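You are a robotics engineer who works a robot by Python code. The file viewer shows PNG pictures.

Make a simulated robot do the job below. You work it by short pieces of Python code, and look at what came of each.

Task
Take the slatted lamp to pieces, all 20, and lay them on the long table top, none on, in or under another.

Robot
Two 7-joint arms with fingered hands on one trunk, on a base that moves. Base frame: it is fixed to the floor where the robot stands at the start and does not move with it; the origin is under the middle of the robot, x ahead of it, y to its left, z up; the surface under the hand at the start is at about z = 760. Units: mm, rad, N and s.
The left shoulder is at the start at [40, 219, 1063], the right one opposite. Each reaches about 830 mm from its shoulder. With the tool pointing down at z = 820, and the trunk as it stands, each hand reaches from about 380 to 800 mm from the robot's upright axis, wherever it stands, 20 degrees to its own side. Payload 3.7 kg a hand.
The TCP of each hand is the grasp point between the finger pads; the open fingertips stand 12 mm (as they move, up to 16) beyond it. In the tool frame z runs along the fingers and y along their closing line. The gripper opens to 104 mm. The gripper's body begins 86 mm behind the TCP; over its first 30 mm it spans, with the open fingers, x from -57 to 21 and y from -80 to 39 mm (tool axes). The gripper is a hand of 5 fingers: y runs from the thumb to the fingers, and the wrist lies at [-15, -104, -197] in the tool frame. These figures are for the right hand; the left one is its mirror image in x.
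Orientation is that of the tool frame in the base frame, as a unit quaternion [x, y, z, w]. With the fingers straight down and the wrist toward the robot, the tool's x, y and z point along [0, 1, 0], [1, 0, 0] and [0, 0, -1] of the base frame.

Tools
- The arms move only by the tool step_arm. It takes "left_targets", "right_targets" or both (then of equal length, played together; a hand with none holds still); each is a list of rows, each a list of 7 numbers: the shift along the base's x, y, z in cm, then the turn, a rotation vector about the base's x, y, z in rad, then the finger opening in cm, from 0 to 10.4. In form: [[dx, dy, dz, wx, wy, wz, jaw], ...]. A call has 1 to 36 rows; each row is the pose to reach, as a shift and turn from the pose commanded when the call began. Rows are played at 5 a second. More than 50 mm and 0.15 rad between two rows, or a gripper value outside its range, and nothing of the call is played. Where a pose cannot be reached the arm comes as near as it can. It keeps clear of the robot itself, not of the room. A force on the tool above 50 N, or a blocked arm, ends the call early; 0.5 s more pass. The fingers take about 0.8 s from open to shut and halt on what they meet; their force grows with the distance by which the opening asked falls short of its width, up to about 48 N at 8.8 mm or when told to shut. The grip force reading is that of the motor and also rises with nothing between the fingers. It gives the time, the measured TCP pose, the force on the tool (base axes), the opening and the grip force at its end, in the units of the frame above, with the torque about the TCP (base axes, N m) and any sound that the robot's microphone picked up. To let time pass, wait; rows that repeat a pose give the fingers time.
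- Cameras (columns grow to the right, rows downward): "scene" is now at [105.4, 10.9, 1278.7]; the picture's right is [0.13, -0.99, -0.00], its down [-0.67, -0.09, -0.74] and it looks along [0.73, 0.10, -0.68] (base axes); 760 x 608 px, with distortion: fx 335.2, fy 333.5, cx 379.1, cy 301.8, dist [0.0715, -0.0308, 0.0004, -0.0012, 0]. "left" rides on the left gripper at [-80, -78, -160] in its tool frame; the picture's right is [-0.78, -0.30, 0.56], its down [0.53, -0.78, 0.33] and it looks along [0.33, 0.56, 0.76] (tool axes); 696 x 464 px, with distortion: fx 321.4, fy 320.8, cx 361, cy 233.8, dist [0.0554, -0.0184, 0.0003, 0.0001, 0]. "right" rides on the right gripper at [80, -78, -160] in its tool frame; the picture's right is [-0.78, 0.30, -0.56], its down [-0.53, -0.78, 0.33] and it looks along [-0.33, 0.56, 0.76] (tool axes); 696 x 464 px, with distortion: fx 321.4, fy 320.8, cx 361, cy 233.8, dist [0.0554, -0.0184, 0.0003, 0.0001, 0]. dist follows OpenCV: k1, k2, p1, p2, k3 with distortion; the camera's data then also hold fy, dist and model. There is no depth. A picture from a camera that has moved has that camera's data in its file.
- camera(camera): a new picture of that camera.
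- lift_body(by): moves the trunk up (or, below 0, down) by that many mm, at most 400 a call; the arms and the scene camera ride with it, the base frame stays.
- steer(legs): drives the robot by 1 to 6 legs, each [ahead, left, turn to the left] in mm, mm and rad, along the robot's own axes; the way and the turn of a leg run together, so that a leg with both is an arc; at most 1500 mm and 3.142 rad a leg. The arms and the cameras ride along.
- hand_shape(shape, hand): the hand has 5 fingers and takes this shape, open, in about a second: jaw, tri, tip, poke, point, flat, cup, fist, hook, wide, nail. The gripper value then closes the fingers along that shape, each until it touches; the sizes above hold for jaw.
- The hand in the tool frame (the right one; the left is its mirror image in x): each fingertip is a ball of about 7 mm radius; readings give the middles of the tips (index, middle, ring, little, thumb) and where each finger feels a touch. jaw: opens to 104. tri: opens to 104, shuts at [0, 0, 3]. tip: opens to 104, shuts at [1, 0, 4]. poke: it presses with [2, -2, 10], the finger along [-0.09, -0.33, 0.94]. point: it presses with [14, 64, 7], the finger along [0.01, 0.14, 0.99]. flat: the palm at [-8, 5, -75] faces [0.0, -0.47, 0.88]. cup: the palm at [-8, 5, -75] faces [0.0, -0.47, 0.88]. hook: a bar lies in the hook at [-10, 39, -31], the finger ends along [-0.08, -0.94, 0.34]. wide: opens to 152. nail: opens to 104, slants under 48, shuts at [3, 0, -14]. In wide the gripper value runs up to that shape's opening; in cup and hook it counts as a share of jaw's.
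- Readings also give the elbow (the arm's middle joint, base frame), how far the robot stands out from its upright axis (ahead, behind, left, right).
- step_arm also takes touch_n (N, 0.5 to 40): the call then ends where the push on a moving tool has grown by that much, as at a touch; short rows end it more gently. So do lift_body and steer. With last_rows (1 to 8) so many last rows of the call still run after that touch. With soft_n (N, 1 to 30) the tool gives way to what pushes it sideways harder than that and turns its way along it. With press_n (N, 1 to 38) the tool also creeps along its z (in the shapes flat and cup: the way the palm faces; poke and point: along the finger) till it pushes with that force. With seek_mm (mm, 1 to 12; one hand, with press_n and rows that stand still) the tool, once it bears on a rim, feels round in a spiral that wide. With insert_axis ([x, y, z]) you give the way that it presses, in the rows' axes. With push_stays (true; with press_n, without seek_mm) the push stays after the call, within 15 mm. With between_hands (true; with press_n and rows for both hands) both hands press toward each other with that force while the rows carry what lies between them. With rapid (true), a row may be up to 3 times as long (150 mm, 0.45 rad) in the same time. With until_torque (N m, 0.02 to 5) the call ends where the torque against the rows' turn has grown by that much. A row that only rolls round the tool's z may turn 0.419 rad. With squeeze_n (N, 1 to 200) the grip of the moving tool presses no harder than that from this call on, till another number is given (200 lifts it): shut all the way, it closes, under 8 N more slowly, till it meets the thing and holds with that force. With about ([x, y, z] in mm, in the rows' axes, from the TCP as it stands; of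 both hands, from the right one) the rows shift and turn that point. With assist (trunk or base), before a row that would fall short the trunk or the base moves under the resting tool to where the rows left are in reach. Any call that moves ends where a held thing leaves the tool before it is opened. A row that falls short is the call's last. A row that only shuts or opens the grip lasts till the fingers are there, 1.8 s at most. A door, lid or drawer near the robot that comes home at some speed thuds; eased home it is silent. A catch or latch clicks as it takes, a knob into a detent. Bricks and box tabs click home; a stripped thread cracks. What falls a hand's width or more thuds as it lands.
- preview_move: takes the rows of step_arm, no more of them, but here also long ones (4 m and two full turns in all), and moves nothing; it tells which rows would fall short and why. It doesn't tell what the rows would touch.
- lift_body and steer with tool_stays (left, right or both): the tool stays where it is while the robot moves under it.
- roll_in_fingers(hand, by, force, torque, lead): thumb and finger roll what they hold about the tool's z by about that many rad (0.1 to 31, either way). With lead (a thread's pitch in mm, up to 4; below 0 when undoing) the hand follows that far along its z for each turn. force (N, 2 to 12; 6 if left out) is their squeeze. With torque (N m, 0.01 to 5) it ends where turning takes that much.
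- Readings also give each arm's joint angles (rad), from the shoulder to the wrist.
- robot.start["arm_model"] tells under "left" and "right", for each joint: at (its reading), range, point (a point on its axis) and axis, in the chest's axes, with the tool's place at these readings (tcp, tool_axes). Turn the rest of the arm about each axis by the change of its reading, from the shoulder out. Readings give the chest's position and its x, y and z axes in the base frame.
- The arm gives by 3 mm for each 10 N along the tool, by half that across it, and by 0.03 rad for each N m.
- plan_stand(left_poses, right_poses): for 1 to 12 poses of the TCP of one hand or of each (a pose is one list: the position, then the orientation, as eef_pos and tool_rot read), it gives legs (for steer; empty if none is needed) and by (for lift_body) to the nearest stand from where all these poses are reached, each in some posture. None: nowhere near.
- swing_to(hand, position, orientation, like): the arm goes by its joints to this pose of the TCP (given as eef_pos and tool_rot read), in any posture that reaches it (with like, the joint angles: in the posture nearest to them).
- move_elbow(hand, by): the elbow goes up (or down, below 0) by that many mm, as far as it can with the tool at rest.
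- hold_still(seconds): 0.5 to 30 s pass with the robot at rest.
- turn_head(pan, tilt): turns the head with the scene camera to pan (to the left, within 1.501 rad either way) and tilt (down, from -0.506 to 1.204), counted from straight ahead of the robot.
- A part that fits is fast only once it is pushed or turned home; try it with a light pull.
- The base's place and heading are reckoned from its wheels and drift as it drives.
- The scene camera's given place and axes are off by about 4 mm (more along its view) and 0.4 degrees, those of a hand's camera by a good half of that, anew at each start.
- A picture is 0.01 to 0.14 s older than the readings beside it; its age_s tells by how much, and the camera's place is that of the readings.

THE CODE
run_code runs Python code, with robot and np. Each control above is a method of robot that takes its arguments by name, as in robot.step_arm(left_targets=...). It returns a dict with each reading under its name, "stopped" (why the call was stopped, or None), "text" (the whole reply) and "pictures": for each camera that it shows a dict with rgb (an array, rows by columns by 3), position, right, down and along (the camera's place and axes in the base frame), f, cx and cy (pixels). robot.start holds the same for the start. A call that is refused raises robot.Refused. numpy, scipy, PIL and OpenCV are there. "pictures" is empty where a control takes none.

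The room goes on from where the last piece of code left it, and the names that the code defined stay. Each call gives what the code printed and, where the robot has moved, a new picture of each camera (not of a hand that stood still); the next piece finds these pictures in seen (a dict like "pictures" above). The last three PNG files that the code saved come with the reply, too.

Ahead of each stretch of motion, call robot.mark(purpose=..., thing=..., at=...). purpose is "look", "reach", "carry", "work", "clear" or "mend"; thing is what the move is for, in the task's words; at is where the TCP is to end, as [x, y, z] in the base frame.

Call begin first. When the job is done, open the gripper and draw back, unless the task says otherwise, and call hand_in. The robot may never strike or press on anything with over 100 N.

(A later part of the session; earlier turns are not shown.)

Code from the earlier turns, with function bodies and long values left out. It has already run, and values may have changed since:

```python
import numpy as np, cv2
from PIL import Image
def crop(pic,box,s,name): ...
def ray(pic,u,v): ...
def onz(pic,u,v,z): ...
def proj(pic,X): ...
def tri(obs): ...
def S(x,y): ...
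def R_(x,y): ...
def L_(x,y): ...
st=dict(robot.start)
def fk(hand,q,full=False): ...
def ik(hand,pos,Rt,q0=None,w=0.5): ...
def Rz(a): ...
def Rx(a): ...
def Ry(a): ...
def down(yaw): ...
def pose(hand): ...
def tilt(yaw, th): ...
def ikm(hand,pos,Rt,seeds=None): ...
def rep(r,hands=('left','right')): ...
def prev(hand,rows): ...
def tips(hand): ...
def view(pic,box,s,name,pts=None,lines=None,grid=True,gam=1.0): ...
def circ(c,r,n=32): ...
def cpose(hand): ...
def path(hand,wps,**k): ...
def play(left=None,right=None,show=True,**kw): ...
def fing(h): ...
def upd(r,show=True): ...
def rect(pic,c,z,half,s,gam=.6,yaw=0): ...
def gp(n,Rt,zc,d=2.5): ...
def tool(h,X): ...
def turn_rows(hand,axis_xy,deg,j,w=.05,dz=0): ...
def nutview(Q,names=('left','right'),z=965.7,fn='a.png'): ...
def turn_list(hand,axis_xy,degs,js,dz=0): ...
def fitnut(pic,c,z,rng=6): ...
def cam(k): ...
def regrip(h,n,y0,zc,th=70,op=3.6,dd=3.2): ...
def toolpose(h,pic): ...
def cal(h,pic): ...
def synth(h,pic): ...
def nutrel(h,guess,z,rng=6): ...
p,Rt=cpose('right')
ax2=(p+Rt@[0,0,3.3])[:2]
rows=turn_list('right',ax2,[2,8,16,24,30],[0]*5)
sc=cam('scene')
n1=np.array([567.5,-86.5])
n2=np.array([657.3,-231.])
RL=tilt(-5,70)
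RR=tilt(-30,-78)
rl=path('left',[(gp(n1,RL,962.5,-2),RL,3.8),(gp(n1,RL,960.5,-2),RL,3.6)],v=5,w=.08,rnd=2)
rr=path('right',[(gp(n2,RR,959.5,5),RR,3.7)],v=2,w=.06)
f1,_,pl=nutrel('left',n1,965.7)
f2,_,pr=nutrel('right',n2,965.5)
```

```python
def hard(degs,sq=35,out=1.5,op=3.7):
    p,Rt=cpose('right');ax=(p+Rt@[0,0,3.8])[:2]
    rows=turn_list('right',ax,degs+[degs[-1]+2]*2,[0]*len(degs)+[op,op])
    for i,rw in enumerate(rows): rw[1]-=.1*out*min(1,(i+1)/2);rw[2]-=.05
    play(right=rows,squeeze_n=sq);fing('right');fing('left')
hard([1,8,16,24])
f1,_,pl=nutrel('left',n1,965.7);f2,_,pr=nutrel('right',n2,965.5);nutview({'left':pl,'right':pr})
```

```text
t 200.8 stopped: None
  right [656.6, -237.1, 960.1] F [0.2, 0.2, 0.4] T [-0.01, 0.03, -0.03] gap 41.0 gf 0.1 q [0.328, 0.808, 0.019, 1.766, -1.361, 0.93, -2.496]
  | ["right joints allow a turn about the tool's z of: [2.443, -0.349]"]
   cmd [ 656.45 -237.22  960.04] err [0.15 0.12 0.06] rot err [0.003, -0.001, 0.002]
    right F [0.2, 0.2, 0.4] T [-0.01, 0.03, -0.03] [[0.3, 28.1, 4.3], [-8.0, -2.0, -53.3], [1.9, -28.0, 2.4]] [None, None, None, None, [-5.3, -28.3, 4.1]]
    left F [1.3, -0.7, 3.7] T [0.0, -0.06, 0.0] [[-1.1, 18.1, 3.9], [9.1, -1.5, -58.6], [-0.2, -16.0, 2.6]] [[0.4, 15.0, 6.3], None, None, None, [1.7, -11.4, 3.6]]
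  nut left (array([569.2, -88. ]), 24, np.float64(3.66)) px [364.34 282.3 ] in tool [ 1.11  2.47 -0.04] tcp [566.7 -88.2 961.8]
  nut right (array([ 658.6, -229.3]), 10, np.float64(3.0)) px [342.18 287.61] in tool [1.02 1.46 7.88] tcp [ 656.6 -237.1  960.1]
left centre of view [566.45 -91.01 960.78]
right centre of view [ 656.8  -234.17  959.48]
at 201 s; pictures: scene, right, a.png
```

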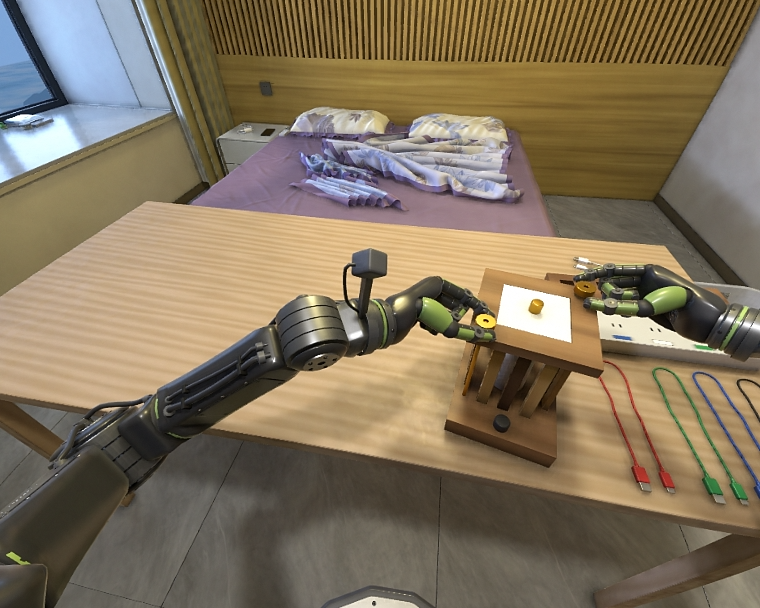

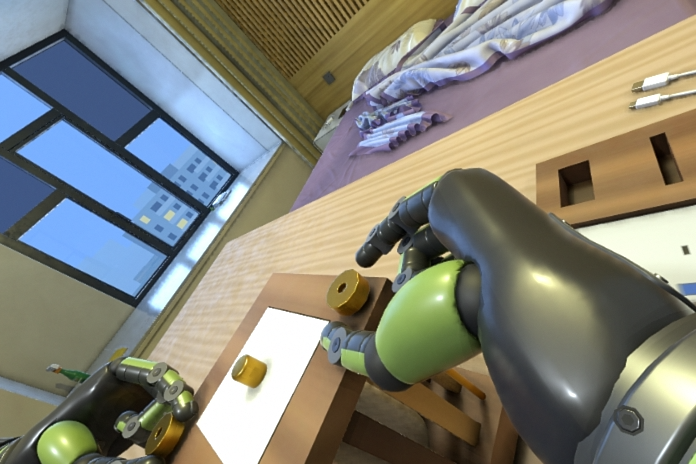

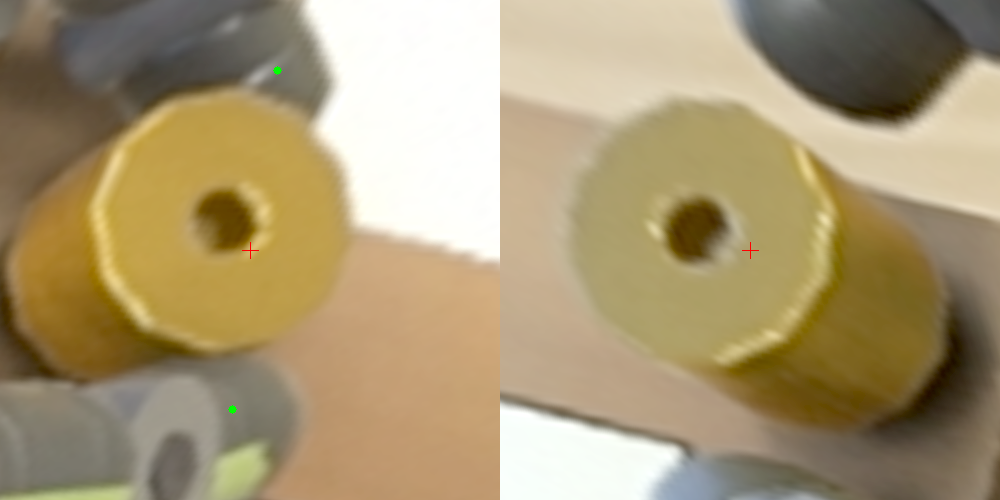

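```python
def cyc(degs,y0=-32):
    RR=tilt(y0,-78)
    rr=path('right',[(gp(n2,RR,959.5,5),RR,3.7)],v=2,w=.12,ease=False)
    play(right=rr+[rr[-1],rr[-1][:6]+[0.],rr[-1][:6]+[0.]],squeeze_n=6,show=False);fing('right')
    f,tl,pr=nutrel('right',n2,965.5)
    if not(2.5<tl[2]<7.5): print('off centre');return False
    hard(degs,out=1.5+(4.3-tl[2])*.5)
    f,tl,pr=nutrel('right',n2,965.5);return True
ok=cyc([1,8,16,24,32])
if ok: ok=cyc([1,8,16,24,32])
```

```text
cmd [ 654.71 -235.15  960.54] err [-0.51  0.35  0.26] rot err [0.002, -0.004, 0.001]
    right F [1.2, 0.4, 1.7] T [0.01, 0.01, 0.02] [[-0.2, 18.0, 4.2], [-7.4, -2.9, -53.2], [1.1, -18.6, 3.2]] [[-0.7, 13.0, 3.1], None, None, None, [0.0, -15.6, 4.8]]
  nut right (array([ 658.6, -231.1]), 10, np.float64(3.52)) px [345.83 287.32] in tool [0.51 1.77 5.48] tcp [ 654.2 -234.8  960.8]
t 205.9 stopped: None
  right [656.4, -235.6, 959.6] F [0.7, 0.1, 1.3] T [0.01, 0.06, 0.0] gap 41.2 gf 0.1 q [0.412, 0.846, -0.072, 1.662, -1.201, 0.99, -2.63]
  | ["right joints allow a turn about the tool's z of: [2.269, -0.349]"]
   cmd [ 656.81 -236.62  960.04] err [-0.41  1.02 -0.44] rot err [0.006, -0.003, 0.003]
    right F [0.7, 0.1, 1.3] T [0.01, 0.06, 0.0] [[0.3, 27.6, 3.4], [-9.3, -3.0, -53.2], [1.8, -28.5, 3.0]] [None, None, None, None, [-5.1, -29.2, 3.5]]
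    left F [2.2, -0.7, 2.6] T [-0.03, -0.02, 0.01] [[-1.1, 18.1, 3.9], [9.1, -1.5, -58.6], [-0.2, -16.0, 2.6]] [[0.9, 14.7, 5.8], None, None, None, [1.5, -12.5, 2.4]]
  nut right (array([ 657.6, -228.6]), 22, np.float64(3.12)) px [342.69 287.03] in tool [0.81 1.46 6.93] tcp [ 656.4 -235.6  959.6]
   cmd [ 654.71 -235.15  960.54] err [-0.81 -0.05  0.16] rot err [0.002, -0.003, -0.002]
    right F [0.5, 1.1, 1.5] T [0.0, 0.02, 0.01] [[1.1, 17.9, 4.5], [-7.9, -2.9, -53.0], [0.8, -18.4, 2.7]] [[-0.2, 13.2, 5.5], None, None, None, [-0.7, -14.6, 3.3]]
  nut right (array([ 659.3, -231.1]), 22, np.float64(3.4)) px [345.08 286.5 ] in tool [0.69 2.4  6.33] tcp [ 653.9 -235.2  960.7]
t 211.0 stopped: None
  right [656.3, -236.4, 962.0] F [-0.6, 0.2, 0.0] T [-0.01, -0.01, -0.01] gap 39.6 gf 0.0 q [0.422, 0.901, -0.134, 1.66, -1.133, 0.932, -2.658]
  | ["right joints allow a turn about the tool's z of: [2.269, -0.349]"]
   cmd [ 656.81 -236.19  960.04] err [-0.51 -0.21  1.96] rot err [0.009, -0.002, 0.002]
    right F [-0.6, 0.2, 0.0] T [-0.01, -0.01, -0.01] [[-0.4, 27.0, 3.9], [-8.0, -3.8, -52.7], [0.5, -27.6, 3.6]] [None, None, None, None, [-5.7, -28.0, 3.9]]
    left F [2.7, -1.2, 3.4] T [-0.04, -0.06, 0.02] [[-1.1, 18.1, 3.9], [9.1, -1.5, -58.6], [-0.2, -16.0, 2.6]] [[0.8, 15.1, 6.2], None, None, None, [0.7, -12.8, 2.4]]
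  nut right (array([ 658.3, -226.2]), 4, np.float64(2.79)) px [342.44 288.33] in tool [ 1.42  2.37 10.04] tcp [ 656.3 -236.4  962. ]
at 211 s; pictures: scene, right
```

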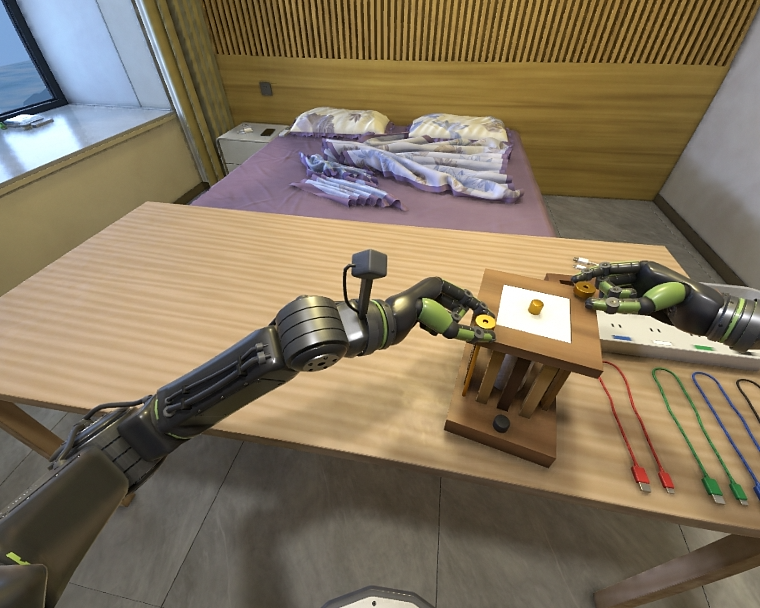

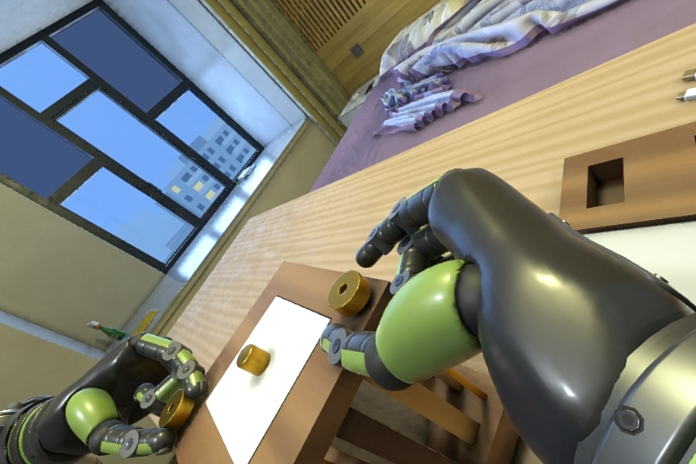

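```python
def cyc(degs,y0=-32,dd=3.8):
    RR=tilt(y0,-78)
    rr=path('right',[(gp(n2,RR,959.5,dd),RR,3.7)],v=2,w=.12,ease=False)
    play(right=rr+[rr[-1],rr[-1][:6]+[0.],rr[-1][:6]+[0.]],squeeze_n=6,show=False);fing('right')
    f,tl,pr=nutrel('right',n2,965.5)
    if not(2.5<tl[2]<7.5): print('off centre');return False
    hard(degs,sq=40,out=1.2+(4.3-tl[2])*.6)
    f,tl,pr=nutrel('right',n2,965.5);return True
ok=cyc([1,4,12,20,28,36])
```

```text
cmd [ 655.33 -234.15  960.29] err [-0.93  0.45  0.11] rot err [0.007, -0.005, 0.002]
    right F [0.2, 1.8, 1.0] T [0.03, 0.02, 0.05] [[0.0, 16.5, 3.6], [-7.9, -3.0, -51.3], [2.0, -19.4, 3.0]] [[-0.6, 12.7, 2.1], None, None, None, [0.3, -14.0, 3.3]]
  nut right (array([ 658.6, -231. ]), 26, np.float64(3.44)) px [346.62 286.32] in tool [0.31 2.14 4.54] tcp [ 654.4 -233.7  960.4]
t 216.3 stopped: None
  right [657.2, -236.6, 961.0] F [0.4, -0.3, 1.0] T [0.0, 0.02, -0.03] gap 41.1 gf 0.1 q [0.503, 0.929, -0.232, 1.583, -1.021, 0.974, -2.756]
  | ["right joints allow a turn about the tool's z of: [2.094, -0.175]"]
   cmd [ 657.69 -235.75  959.79] err [-0.49 -0.85  1.21] rot err [0.006, -0.004, -0.001]
    right F [0.4, -0.3, 1.0] T [0.0, 0.02, -0.03] [[-0.1, 29.1, 4.5], [-8.2, -4.1, -52.8], [1.8, -26.6, 1.8]] [None, None, None, None, [-5.4, -27.5, 3.9]]
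    left F [-0.8, -1.9, 3.6] T [-0.06, -0.08, 0.06] [[-1.1, 18.1, 3.9], [9.1, -1.5, -58.6], [0.5, -17.0, 2.9]] [[1.2, 14.7, 5.6], None, None, None, [0.9, -12.3, 1.8]]
  nut right (array([ 658.3, -226.2]), 24, np.float64(2.79)) px [341.1  287.75] in tool [ 1.47  2.17 10.14] tcp [ 657.2 -236.6  961. ]
at 216 s; pictures: scene, right
```

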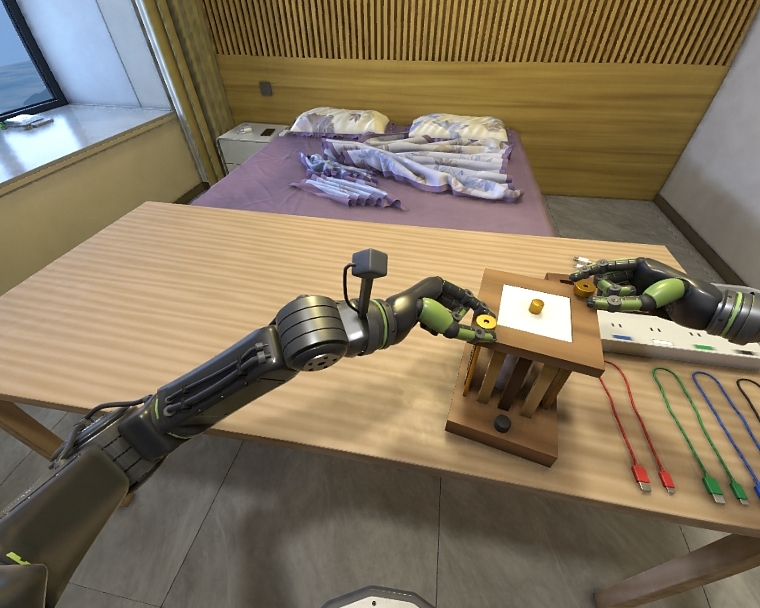

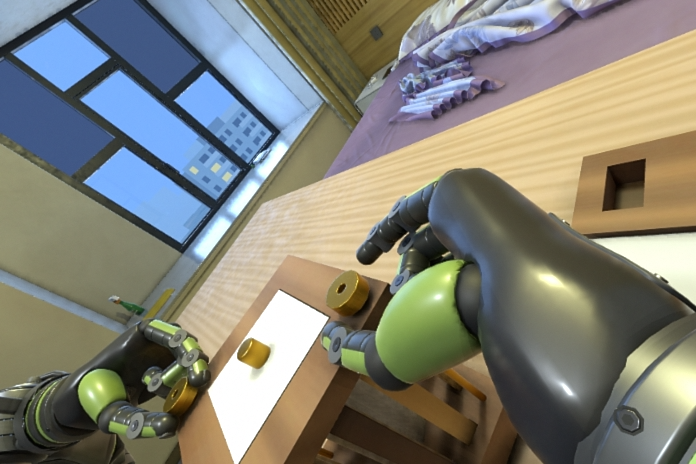

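```python
RR=tilt(-32,-78)
rr=path('right',[(gp(n2,RR,959.8,4.2),RR,3.7)],v=2,w=.12,ease=False)
play(right=rr+[rr[-1],rr[-1][:6]+[0.],rr[-1][:6]+[0.]],squeeze_n=6,show=False);fing('right')
f,tl,pa=nutrel('right',n2,965.5)
p,Rt=cpose('right');ax=(p+Rt@[0,0,3.5])[:2]
play(right=turn_list('right',ax,[2,9,16],[0]*3),squeeze_n=9);fing('right')
f2,tl,pb=nutrel('right',n2,965.5)
Image.fromarray(np.hstack([rect(pa,f[0],965.5,20,12),rect(pb,f2[0],965.5,20,12)])).save('a.png')
```

```text
cmd [ 655.12 -234.48  960.67] err [-0.72  1.38  0.93] rot err [0.006, -0.0, -0.001]
    right F [0.1, 0.8, 1.2] T [0.02, -0.01, -0.03] [[-0.1, 18.2, 4.1], [-9.3, -3.2, -49.8], [0.7, -17.0, 3.1]] [[-0.9, 14.3, 5.2], None, None, None, [-1.5, -12.9, 3.1]]
  nut right (array([ 661.1, -229.3]), 28, np.float64(3.33)) px [346.26 285.55] in tool [0.79 3.66 6.76] tcp [ 654.4 -233.1  961.6]
t 221.0 stopped: None
  right [655.3, -234.6, 960.7] F [0.1, 2.4, 3.1] T [0.0, -0.02, -0.02] gap 20.4 gf 8.7 q [0.211, 1.077, -0.15, 1.969, -1.541, 0.461, -2.136]
  | ["right joints allow a turn about the tool's z of: [6.109, -0.349]"]
   cmd [ 655.99 -234.87  960.67] err [-0.69  0.27  0.03] rot err [0.007, -0.0, -0.003]
    right F [0.1, 2.4, 3.1] T [0.0, -0.02, -0.02] [[0.2, 17.0, 4.1], [-8.7, -3.5, -56.6], [1.8, -18.1, 2.8]] [[0.2, 13.5, 4.4], None, None, None, [0.9, -12.7, 3.3]]
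  nut right (array([ 659., -230.]), 12, np.float64(3.33)) px [345.99 286.56] in tool [0.51 2.27 5.46] tcp [ 655.3 -234.6  960.7]
at 221 s; pictures: scene, right, a.png
```

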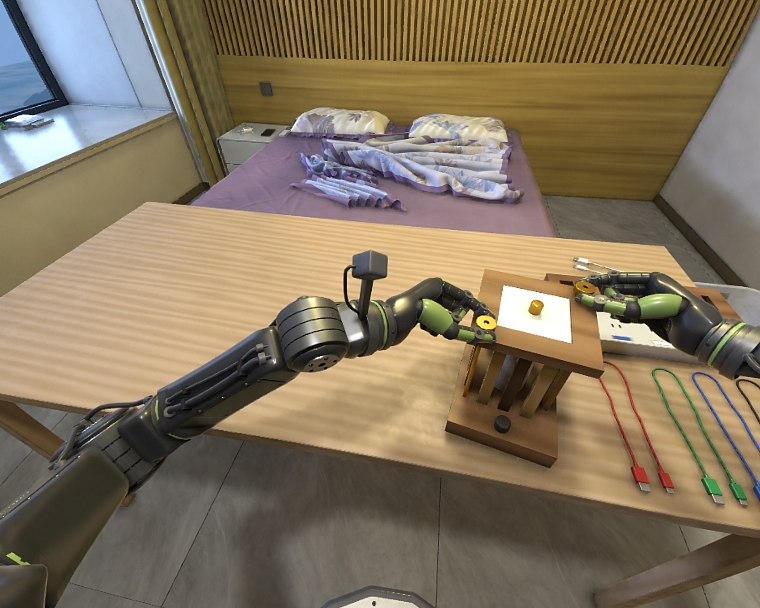

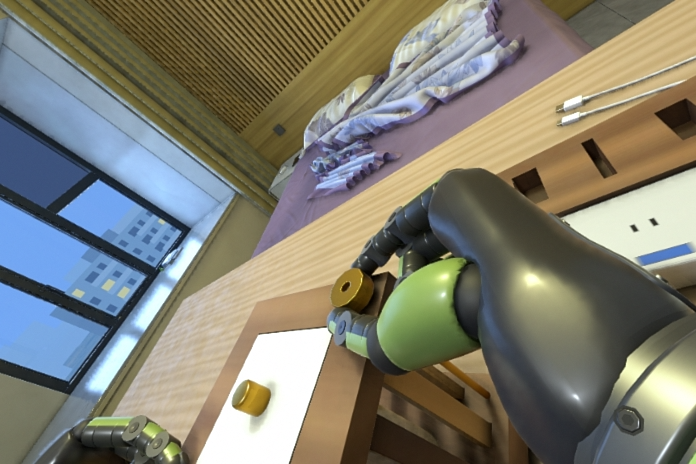

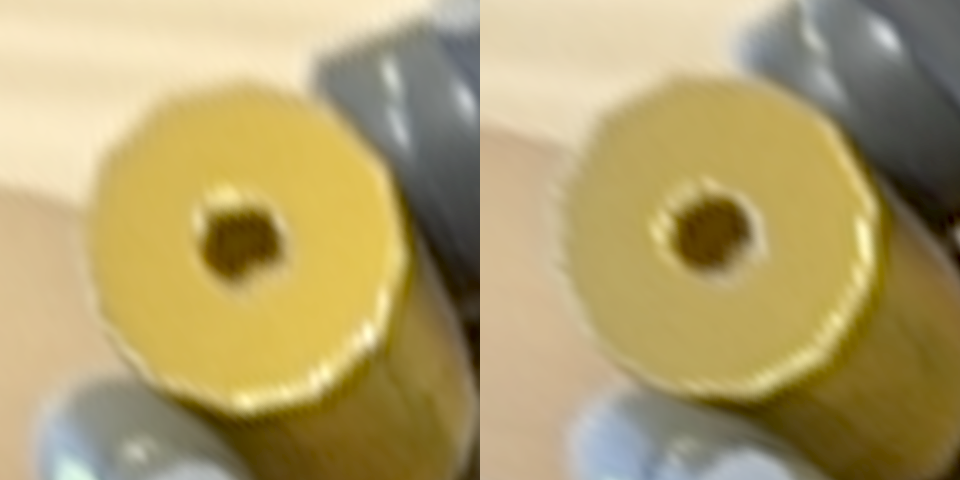

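```python
def gv(n,z): return np.array([n[0],n[1],z])
n2=np.array([657.5,-231.5])
for y0 in(-80,-100,-120):
    rr=path('right',[(cpose('right')[0]+[0,0,4],None,4.2),(gv(n2,978),down(-20),4.4),(gv(n2,975),down(y0),4.4),(gv(n2,966),down(y0),4.4),(gv(n2,966),down(25),4.4)],w=.6,ease=False)
    print(y0,len(rr),robot.preview_move(right_targets=rr)['text'][:300])
for y in range(-130,41,20):
    q,e,mg=ikm('right',gv(n2,966),down(y));print(y,q,round(e,1),round(mg,2),fk('right',q,True)[2][3])
```

```text
-80 8 every row is in reach
right fingertips at the last pose, as now bent (base frame): [[673.0, -224.0, 962.0], [658.0, -241.0, 1023.0], [663.0, -256.0, 1030.0], [668.0, -267.0, 1036.0], [640.0, -237.0, 963.0]]
-100 9 every row is in reach
right fingertips at the last pose, as now bent (base frame): [[673.0, -224.0, 962.0], [658.0, -241.0, 1023.0], [663.0, -256.0, 1030.0], [668.0, -267.0, 1036.0], [640.0, -237.0, 963.0]]
-120 10 every row is in reach
right fingertips at the last pose, as now bent (base frame): [[673.0, -224.0, 962.0], [658.0, -241.0, 1023.0], [663.0, -256.0, 1030.0], [668.0, -267.0, 1036.0], [640.0, -237.0, 963.0]]
-130 [ 2.1   0.23 -2.35  1.06 -1.01  1.96 -0.36] 0.1 0.04 [ 456.9  -276.84 1212.13]
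-110 [ 2.15  0.29 -2.29  1.26 -1.19  1.87 -0.56] 0.1 0.14 [ 445.39 -295.02 1224.71]
-90 [ 2.18  0.38 -2.21  1.46 -1.39  1.78 -0.75] 0.0 0.22 [ 433.58 -322.81 1228.33]
-70 [ 2.17  0.51 -2.12  1.64 -1.59  1.71 -0.97] 0.0 0.29 [ 421.62 -358.44 1219.7 ]
-50 [ 2.12  0.66 -1.99  1.78 -1.78  1.64 -1.24] 0.0 0.37 [ 408.79 -398.05 1196.57]
-30 [ 2.01  0.81 -1.81  1.88 -1.91  1.56 -1.57] 0.0 0.45 [ 394.33 -434.85 1160.37]
-10 [ 1.83  0.93 -1.58  1.91 -1.95  1.45 -1.97] 0.0 0.56 [ 379.5  -461.42 1119.2 ]
10 [ 1.7   1.   -1.41  1.88 -1.85  1.31 -2.41] 0.0 0.6 [ 366.19 -475.84 1093.2 ]
30 [ 1.62  1.03 -1.32  1.79 -1.65  1.23 -2.88] 0.1 0.12 [ 361.35 -480.29 1079.86]
at 221 s; pictures: scene
```

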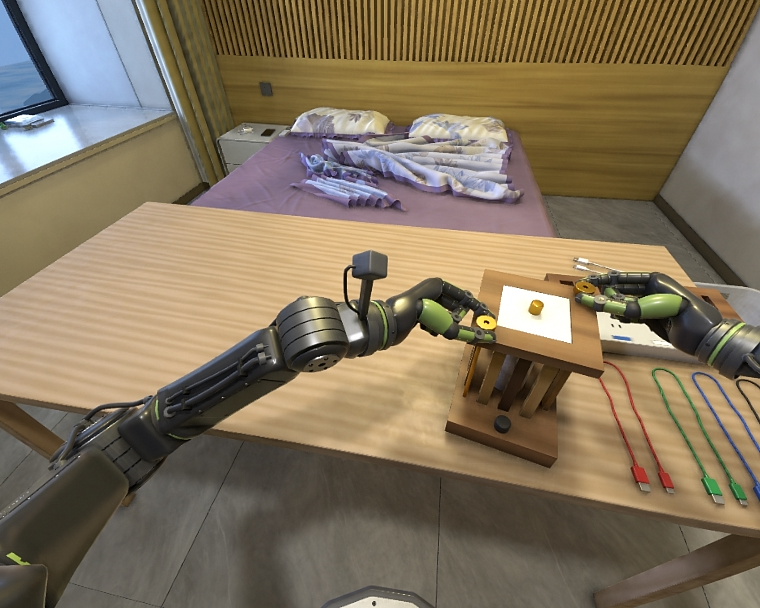

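```python
robot.mark(purpose='work',thing='far nut of the lamp',at=list(gv(n2,966)))
rr=[[0,0,.1,0,0,0,3.6]]+path('right',[(cpose('right')[0]+[0,0,12],tilt(-18,-65),4.4),(gv(n2,982),down(-35),4.4),(gv(n2,978),down(-100),4.2)],w=.14,j0=3.8,rnd=5)
r=play(right=rr);fing('right');fing('left')
f,tl,pa=nutrel('right',n2,966)
Image.fromarray(rect(pa,f[0],966,25,12)).save('a.png')
```

```text
t 225.9 stopped: None
  right [656.8, -231.8, 978.2] F [0.0, 0.3, 0.8] T [0.06, -0.01, -0.03] gap 43.4 gf 0.1 q [2.049, 0.422, -1.977, 1.372, -1.471, 2.018, -0.621]
  | ["right joints allow a turn about the tool's z of: [0.873, -2.269]"]
   cmd [ 657.5 -231.5  978. ] err [-0.7 -0.3  0.2] rot err [-0.001, -0.006, 0.002]
    right F [0.0, 0.3, 0.8] T [0.06, -0.01, -0.03] [[-0.7, 27.9, 3.9], [-9.0, -4.1, -47.2], [-0.4, -28.9, 4.1]] None
    left F [0.1, -4.4, 2.8] T [-0.03, -0.03, -0.01] [[-1.2, 18.1, 4.9], [9.1, -1.5, -58.6], [-1.7, -17.2, 2.2]] [[0.4, 15.3, 5.7], None, None, None, [0.5, -10.4, 1.8]]
  nut right (array([ 654.6, -234.7]), 14, np.float64(3.46)) px [349.58 293.51] in tool [-1.69  3.24  2.99] tcp [ 656.8 -231.8  978.2]
at 226 s; pictures: scene, right, a.png
```

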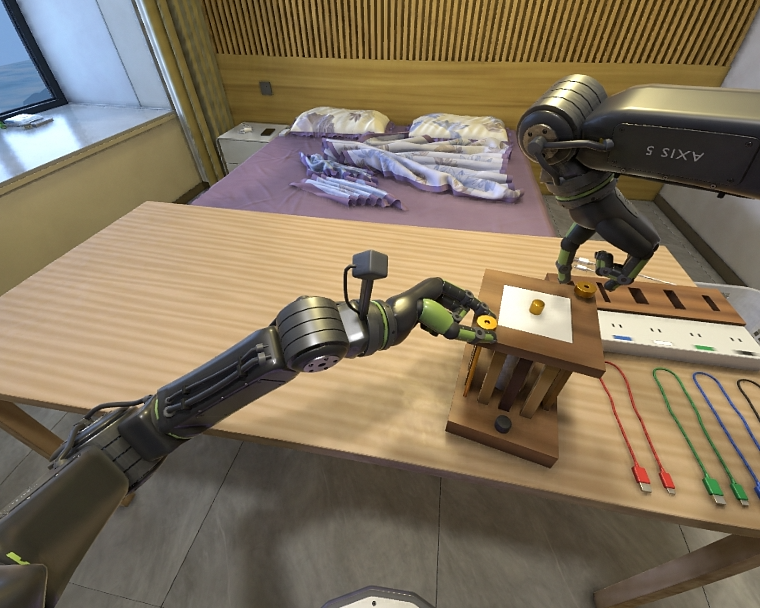

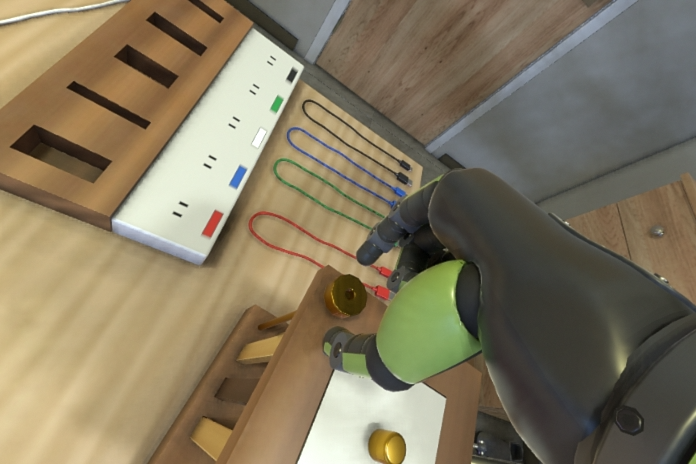

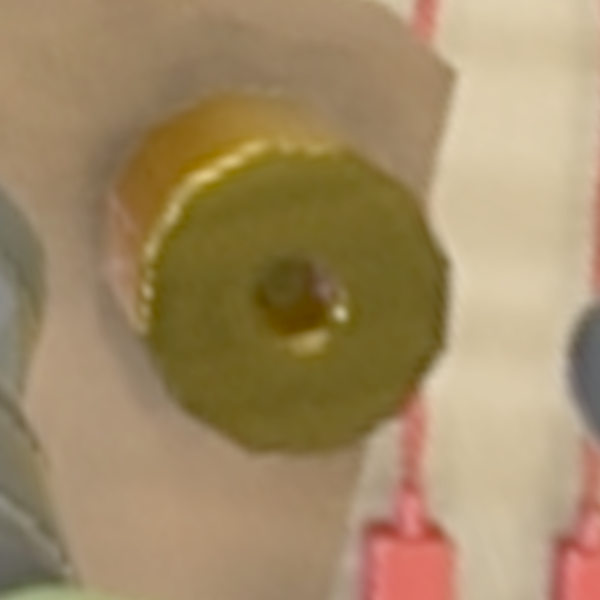

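```python
n2=np.array([655.5,-234.])
def spin_rows(h,n,z0,y0,y1,rise,j,step=11):
    p,Rt=cpose(h);m=int(np.ceil(abs(y1-y0)/step))+2
    wt=np.ones(m);wt[[0,-1]]=.33;wt[[1,-2]]=.67;s=np.cumsum(wt)/wt.sum();rows=[]
    for t in s:
        q=p+(gv(n,z0)-p)*min(1,2*t)+[0,0,rise*t]
        rows.append([float(x) for x in[*((q-p)/10),0,0,np.radians((y1-y0)*t),j]])
    return rows
rr=path('right',[(gv(n2,966),down(-100),3.8)],v=5,ease=False)
r=play(right=rr+[rr[-1],rr[-1][:6]+[0.],rr[-1][:6]+[0.]],squeeze_n=6);fing('right')
f,tl,pa=nutrel('right',n2,967)
if abs(tl[0])<3.5 and r['right_finger_gap']>15:
    r=play(right=spin_rows('right',n2,966,-100,25,.4,0.,9));fing('right');fing('left')
f,tl,pb=nutrel('right',n2,967.5)
Image.fromarray(np.hstack([rect(pa,n2,967,22,12),rect(pb,n2,967,22,12)])).save('a.png')
```

```text
t 229.1 stopped: None
  right [653.3, -233.3, 966.4] F [1.0, 3.2, 1.3] T [0.04, -0.03, -0.04] gap 20.2 gf 6.1 q [2.094, 0.412, -2.08, 1.401, -1.408, 1.937, -0.609]
  | ["right joints allow a turn about the tool's z of: [0.873, -2.269]"]
   cmd [ 655.5 -234.   966. ] err [-2.2  0.7  0.4] rot err [0.001, -0.006, 0.002]
    right F [1.0, 3.2, 1.3] T [0.04, -0.03, -0.04] [[-0.5, 16.5, 4.0], [-7.3, -2.8, -58.2], [-0.8, -18.9, 2.9]] [[0.9, 12.4, 3.9], None, None, None, [0.4, -14.0, 5.0]]
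  nut right (array([ 653.6, -234. ]), 14, np.float64(2.95)) px [356.61 291.52] in tool [0.4  0.65 3.  ] tcp [ 653.3 -233.3  966.4]
t 232.7 stopped: None
  right [655.9, -234.3, 966.7] F [-0.1, 0.7, -0.5] T [0.05, -0.02, 0.0] gap 21.4 gf 5.6 q [2.142, 1.018, -1.986, 1.831, -1.499, 0.965, -2.751]
  | ["right joints allow a turn about the tool's z of: [3.142, 0.0]"]
   cmd [ 655.5 -234.   966.4] err [ 0.4 -0.3  0.3] rot err [0.003, 0.001, 0.003]
    right F [-0.1, 0.7, -0.5] T [0.05, -0.02, 0.0] [[-0.2, 17.9, 3.2], [-7.7, -1.7, -59.6], [-0.7, -17.1, 2.1]] [[1.2, 14.1, 3.9], None, None, None, [-1.0, -12.2, 2.9]]
    left F [0.5, -2.1, 3.5] T [-0.04, -0.02, 0.03] [[-1.2, 18.1, 4.9], [9.1, -1.5, -58.6], [-1.7, -17.2, 2.2]] [[0.2, 14.7, 5.8], None, None, None, [0.6, -10.4, 2.2]]
  nut right (array([ 657.6, -233. ]), 20, np.float64(3.51)) px [357.48 289.28] in tool [0.45 2.09 3.  ] tcp [ 655.9 -234.3  966.7]
at 233 s; pictures: scene, right, a.png
```

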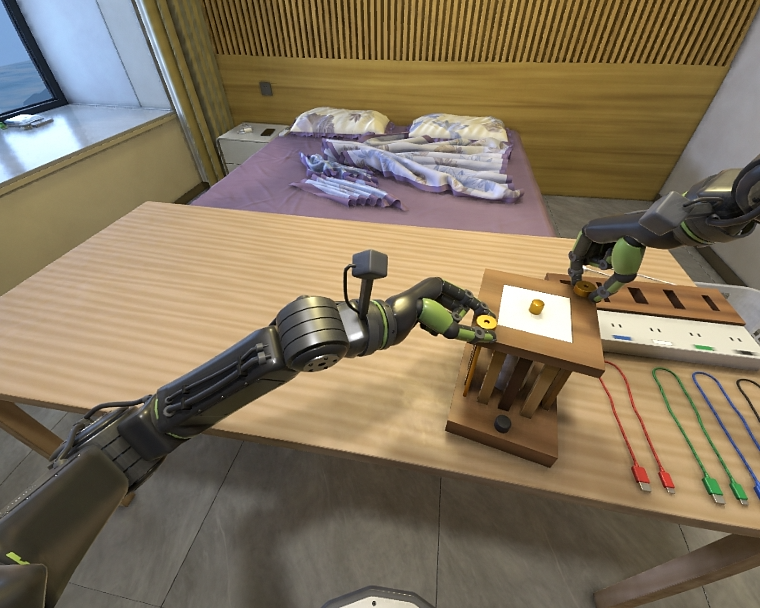

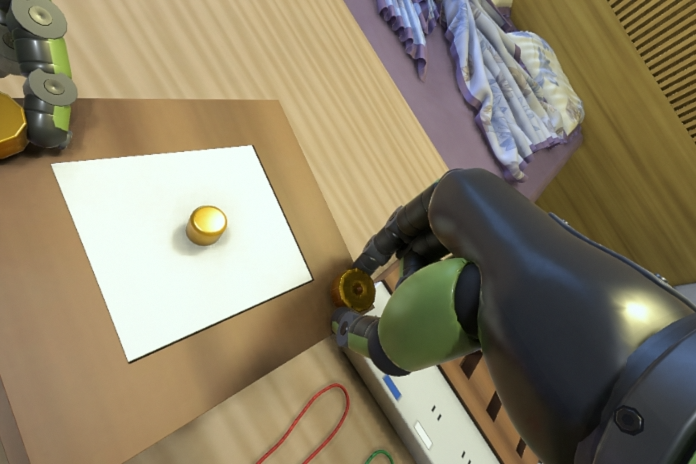

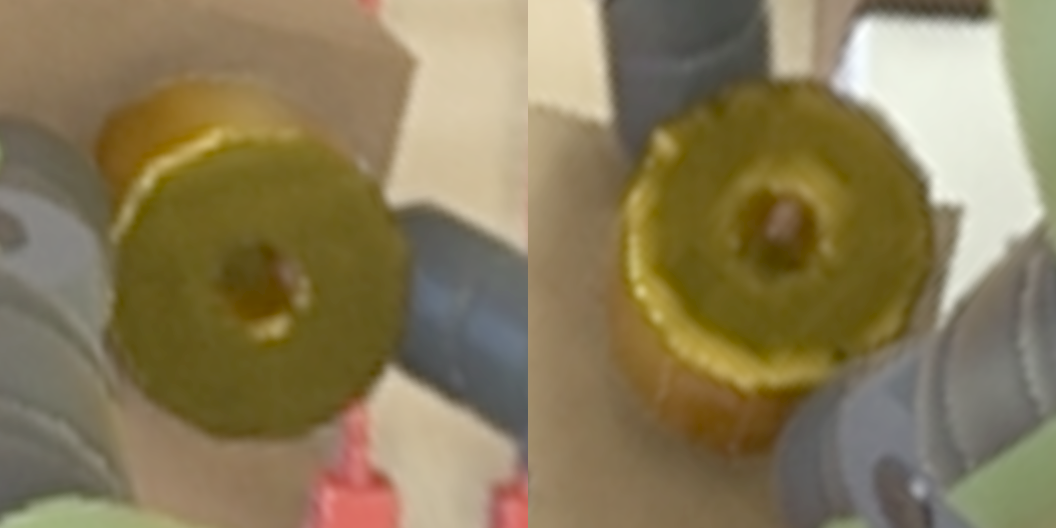

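```python
L0=cam('left');S0=cam('scene');R0p=cam('right')
def stroke(h,n,z,y0,y1,rise,op=4.2):
    rows=[[0,0,0,0,0,0,op-.4]]+spin_rows(h,n,z,y1,y0,0,op,14)
    last=rows[-1]
    play(**{h:rows+[last[:6]+[0.],last[:6]+[0.]]},squeeze_n=6,show=False)
    g=st[h+'_finger_gap'];F=st[h+'_contact_force'];tp=np.array(st[h+'_fingertips'])[[0,4]]
    print('  grip',st[h+'_eef_pos'],'gap',g,'F',F,'tips',tp.tolist())
    if st['stopped'] or g<14 or np.hypot(*F[:2])>6: return False
    play(**{h:spin_rows(h,n,z,y0,y1,rise,0.,10)},show=False)
    g=st[h+'_finger_gap'];F=st[h+'_contact_force']
    print('  end ',st[h+'_eef_pos'],'gap',g,'F',F,'T',st[h+'_wrist_torque'],st['stopped'])
    return not st['stopped'] and g>14 and np.hypot(*F[:2])<6
for i in range(3):
    ok=stroke('right',n2,966.2+.3*i,-100,25,.5)
    f,tl,pb=nutrel('right',n2,968)
    if not ok: break
L1=cam('left');S1=cam('scene')
def cr(pic,c,hw,s,gam=.6):
    u,v=np.round(proj(pic,c)[0]).astype(int);a=pic['rgb'][v-hw:v+hw,u-hw:u+hw]
    return cv2.resize((255*(a/255.)**gam).astype(np.uint8),None,fx=s,fy=s,interpolation=cv2.INTER_CUBIC)
c=[*n2,962]
Image.fromarray(np.vstack([np.hstack([cr(L0,c,25,9),cr(S0,c,25,9),cr(R0p,c,25,9)]),np.hstack([cr(L1,c,25,9),cr(S1,c,25,9),cr(pb,c,25,9)])])).save('a.png')
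```

```text
cmd [ 655.5 -234.   966.2] err [-0.8  2.9  0.4] rot err [0.003, -0.008, 0.006]
  grip [654.7, -231.1, 966.6] gap 13.0 F [-0.7, 3.1, -0.3] tips [[2.3, 1.5, 2.6], [-1.0, -27.4, 3.0]]
  nut right (array([ 650.6, -237.1]), 12, np.float64(1.82)) px [364.81 285.3 ] in tool [-3.06  6.62  2.95] tcp [ 654.7 -231.1  966.6]
at 239 s; pictures: scene, right, a.png
```

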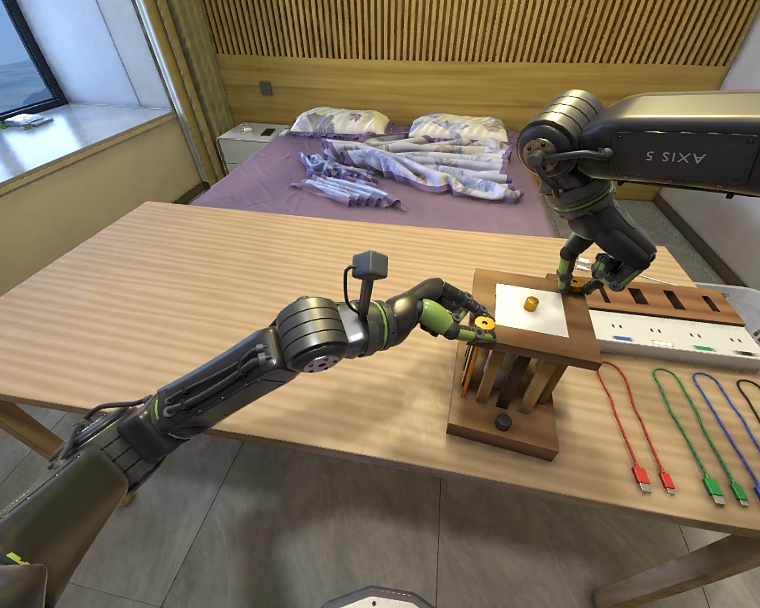

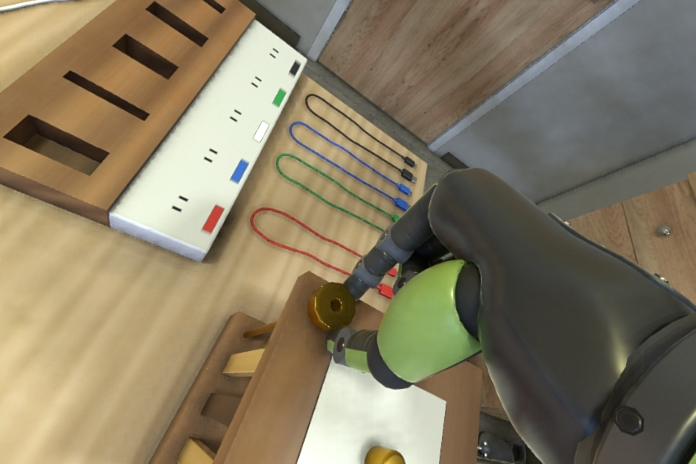

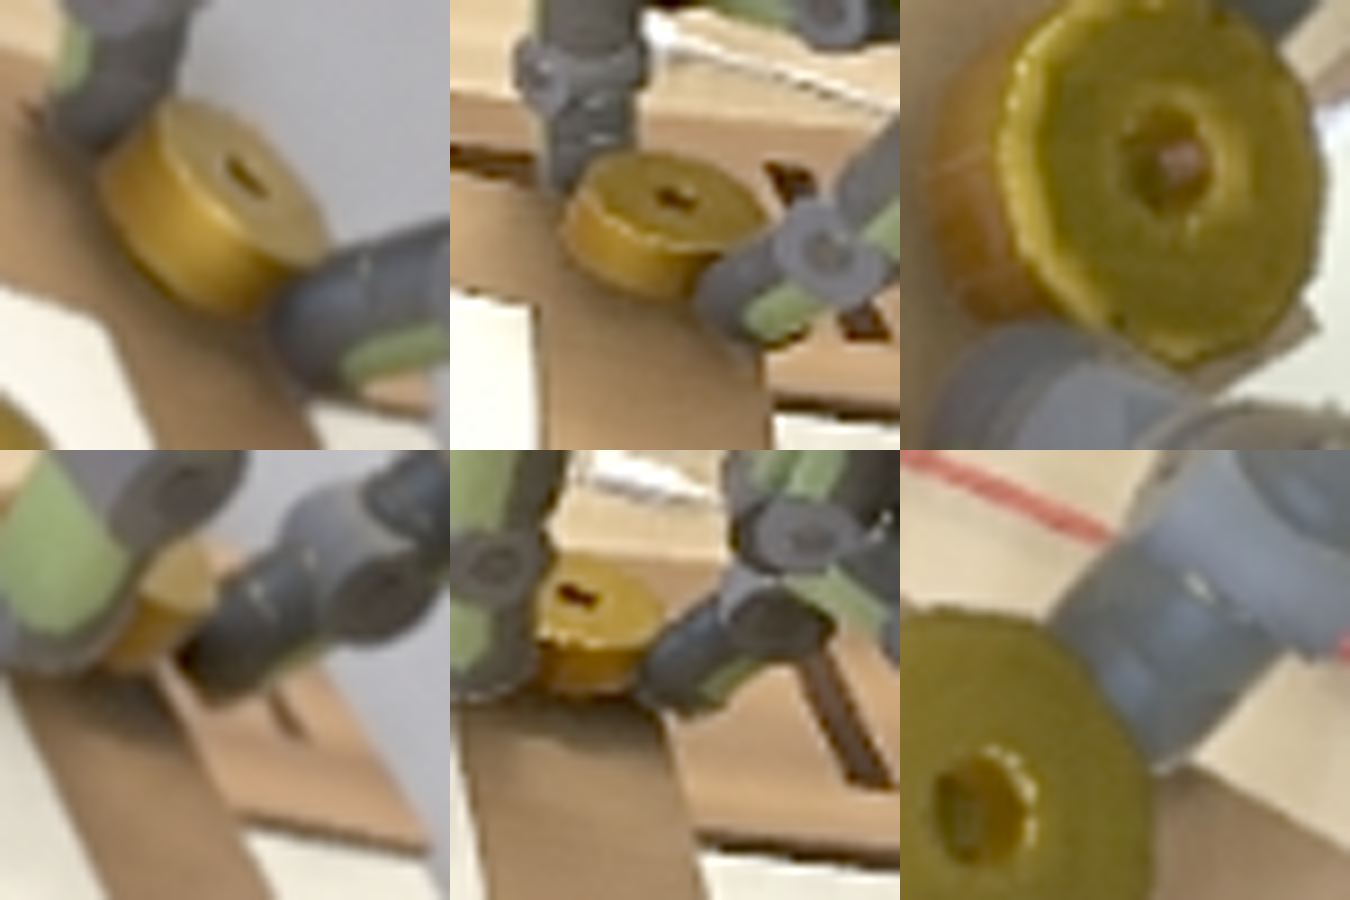

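```python
robot.mark(purpose='mend',thing='far nut of the lamp',at=[660,-220,978])
r=play(right=[[0,0,0,0,0,0,5.0],[.1,.3,.5,0,0,0,5.8],[.3,.9,1.0,0,0,0,5.8],[.4,1.2,1.2,0,0,0,5.4]],show=False)
f,tl,pa=nutrel('right',[661,-219],968,8);fing('left')
f1,_,pl=nutrel('left',n1,966)
Image.fromarray(np.hstack([rect(pl,n1,966,22,12),rect(pa,f[0],968,22,12)])).save('a.png')
```

```text
cmd [ 659.5 -222.   978.2] err [-1.2 -0.3 -0.2] rot err [0.003, -0.008, 0.006]
  nut right (array([ 667. , -221.8]), 2, np.float64(3.16)) px [335.48 292.45] in tool [ 8.47 -1.94  3.07] tcp [ 658.3 -222.3  978. ]
    left F [-0.2, -2.1, 3.7] T [-0.06, 0.02, -0.06] [[-0.9, 11.6, 3.7], [9.1, -1.5, -58.6], [-1.2, -15.0, 3.0]] [[2.1, 12.0, 6.1], None, None, None, [4.9, -16.4, 9.5]]
  nut left (array([566.1, -87.2]), 6, np.float64(3.12)) px [362.82 283.89] in tool [ 1.42  1.78 -0.94] tcp [564.2 -88.4 962.8]
at 241 s; pictures: scene, right, a.png
```

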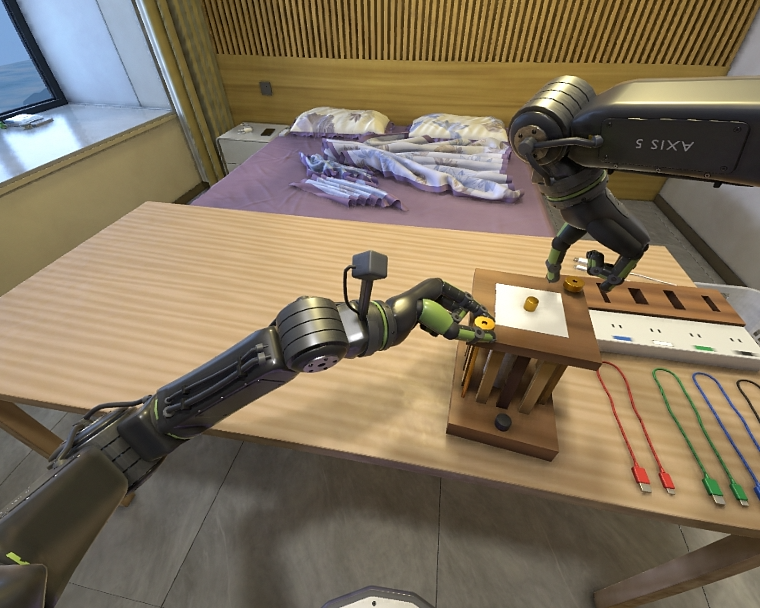

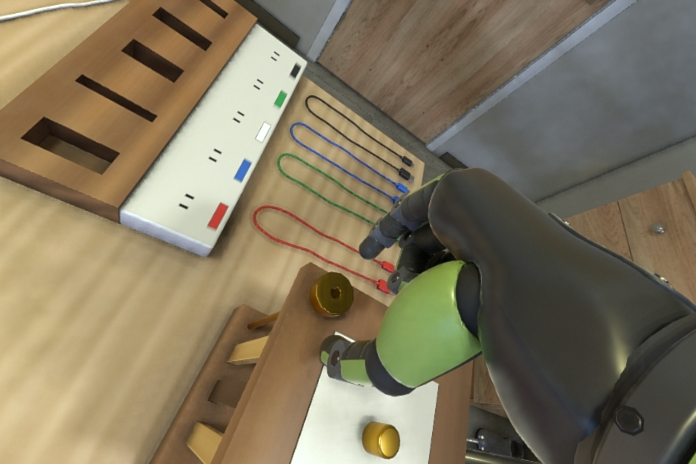

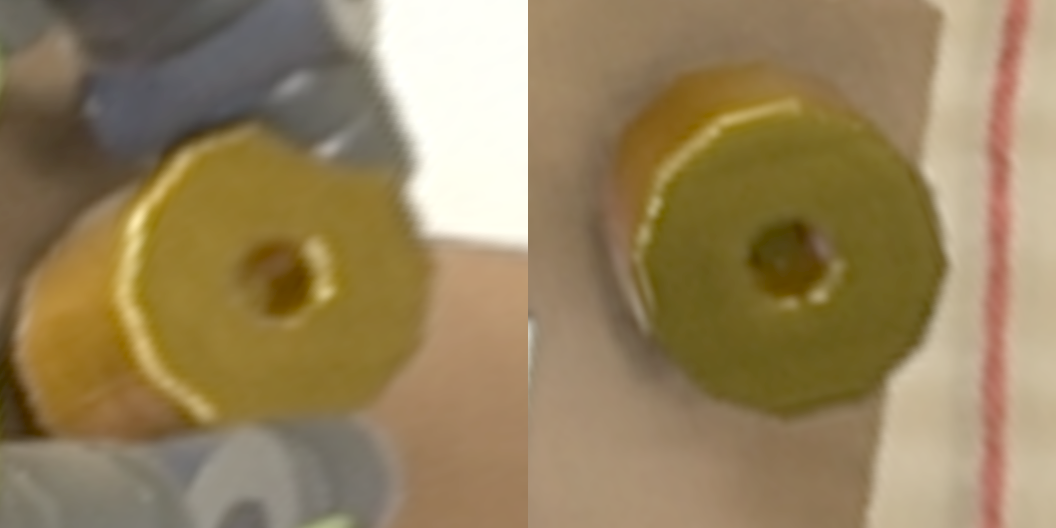

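```python
def yawof(Rt): return np.degrees(np.arctan2(Rt[1,1],Rt[0,1]))
def stroke(h,n,z,y0,y1,rise,back=True,step=8.5):
    # from hover at y0: down, close, turn, (open, lift, return)
    rr=path(h,[(gv(n,z),down(y0),3.8)],v=5,ease=False)
    play(**{h:rr+[rr[-1],rr[-1][:6]+[0.],rr[-1][:6]+[0.]]},squeeze_n=6,show=False)
    g=st[h+'_finger_gap'];F=st[h+'_contact_force'];tp=np.array(st[h+'_fingertips'])[[0,4]]
    print('  grip',st[h+'_eef_pos'],'gap',g,'F',F,'tips',tp.tolist())
    if st['stopped'] or g<14.5 or np.hypot(*F[:2])>6: return False
    play(**{h:spin_rows(h,n,z,y0,y1,rise,0.,step)},show=False)
    g=st[h+'_finger_gap'];F=st[h+'_contact_force']
    print('  end ',st[h+'_eef_pos'],'gap',g,'F',F,'T',st[h+'_wrist_torque'],st['stopped'])
    if st['stopped'] or g<14.5 or np.hypot(*F[:2])>6: return False
    if back: ret(h,n,z+rise,y0,y1)
    return True
def ret(h,n,z,y0,y1):
    rows=spin_rows(h,n,z,y1,y0,0,5.6,11)
    for i,rw in enumerate(rows): rw[2]+=min(1.5,.5*(i+1))
    rows[-1][6]=rows[-2][6]=5.0
    play(**{h:[[0,0,0,0,0,0,4.5]]+rows},show=False)
import io,contextlib
def quiet(f,*a,**k):
    b=io.StringIO()
    with contextlib.redirect_stdout(b): o=f(*a,**k)
    print('\n'.join(l for l in b.getvalue().split('\n') if l and not l.startswith('   cmd')));return o
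n2=np.array([667.5,-221.5]);zt=967.7;hist=[(pa,n2.copy())]
robot.mark(purpose='work',thing='far nut of the lamp',at=list(gv(n2,966)))
for i in range(3):
    ok=quiet(stroke,'right',n2,966.2+.2*i,-100,25,.5)
    if not ok: break
    f,tl,pb=nutrel('right',n2,zt,7);hist.append((pb,f[0]))
    if f[2]<2.6: break
    n2=f[0]
Image.fromarray(np.hstack([rect(p_,n_+[4,-4],953.1,30,6) for p_,n_ in hist])).save('a.png')
```

```text
Traceback (most recent call last):
  File "code64", line 14, in stroke
    if back: ret(h,n,z+rise,y0,y1)
             ~~~^^^^^^^^^^^^^^^^^^
  File "code64", line 20, in ret
    play(**{h:[[0,0,0,0,0,0,4.5]]+rows},show=False)
    ~~~~^^^^^^^^^^^^^^^^^^^^^^^^^^^^^^^^^^^^^^^^^^^
  File "code13", line 10, in play
    r=_play(left,right,show,**kw)
  File "code6", line 33, in play
    r=robot.step_arm(**a,**kw); upd(r,False)
Refused: row 4 steps farther than a row can; nothing moved
at 247 s; pictures: scene, right
```

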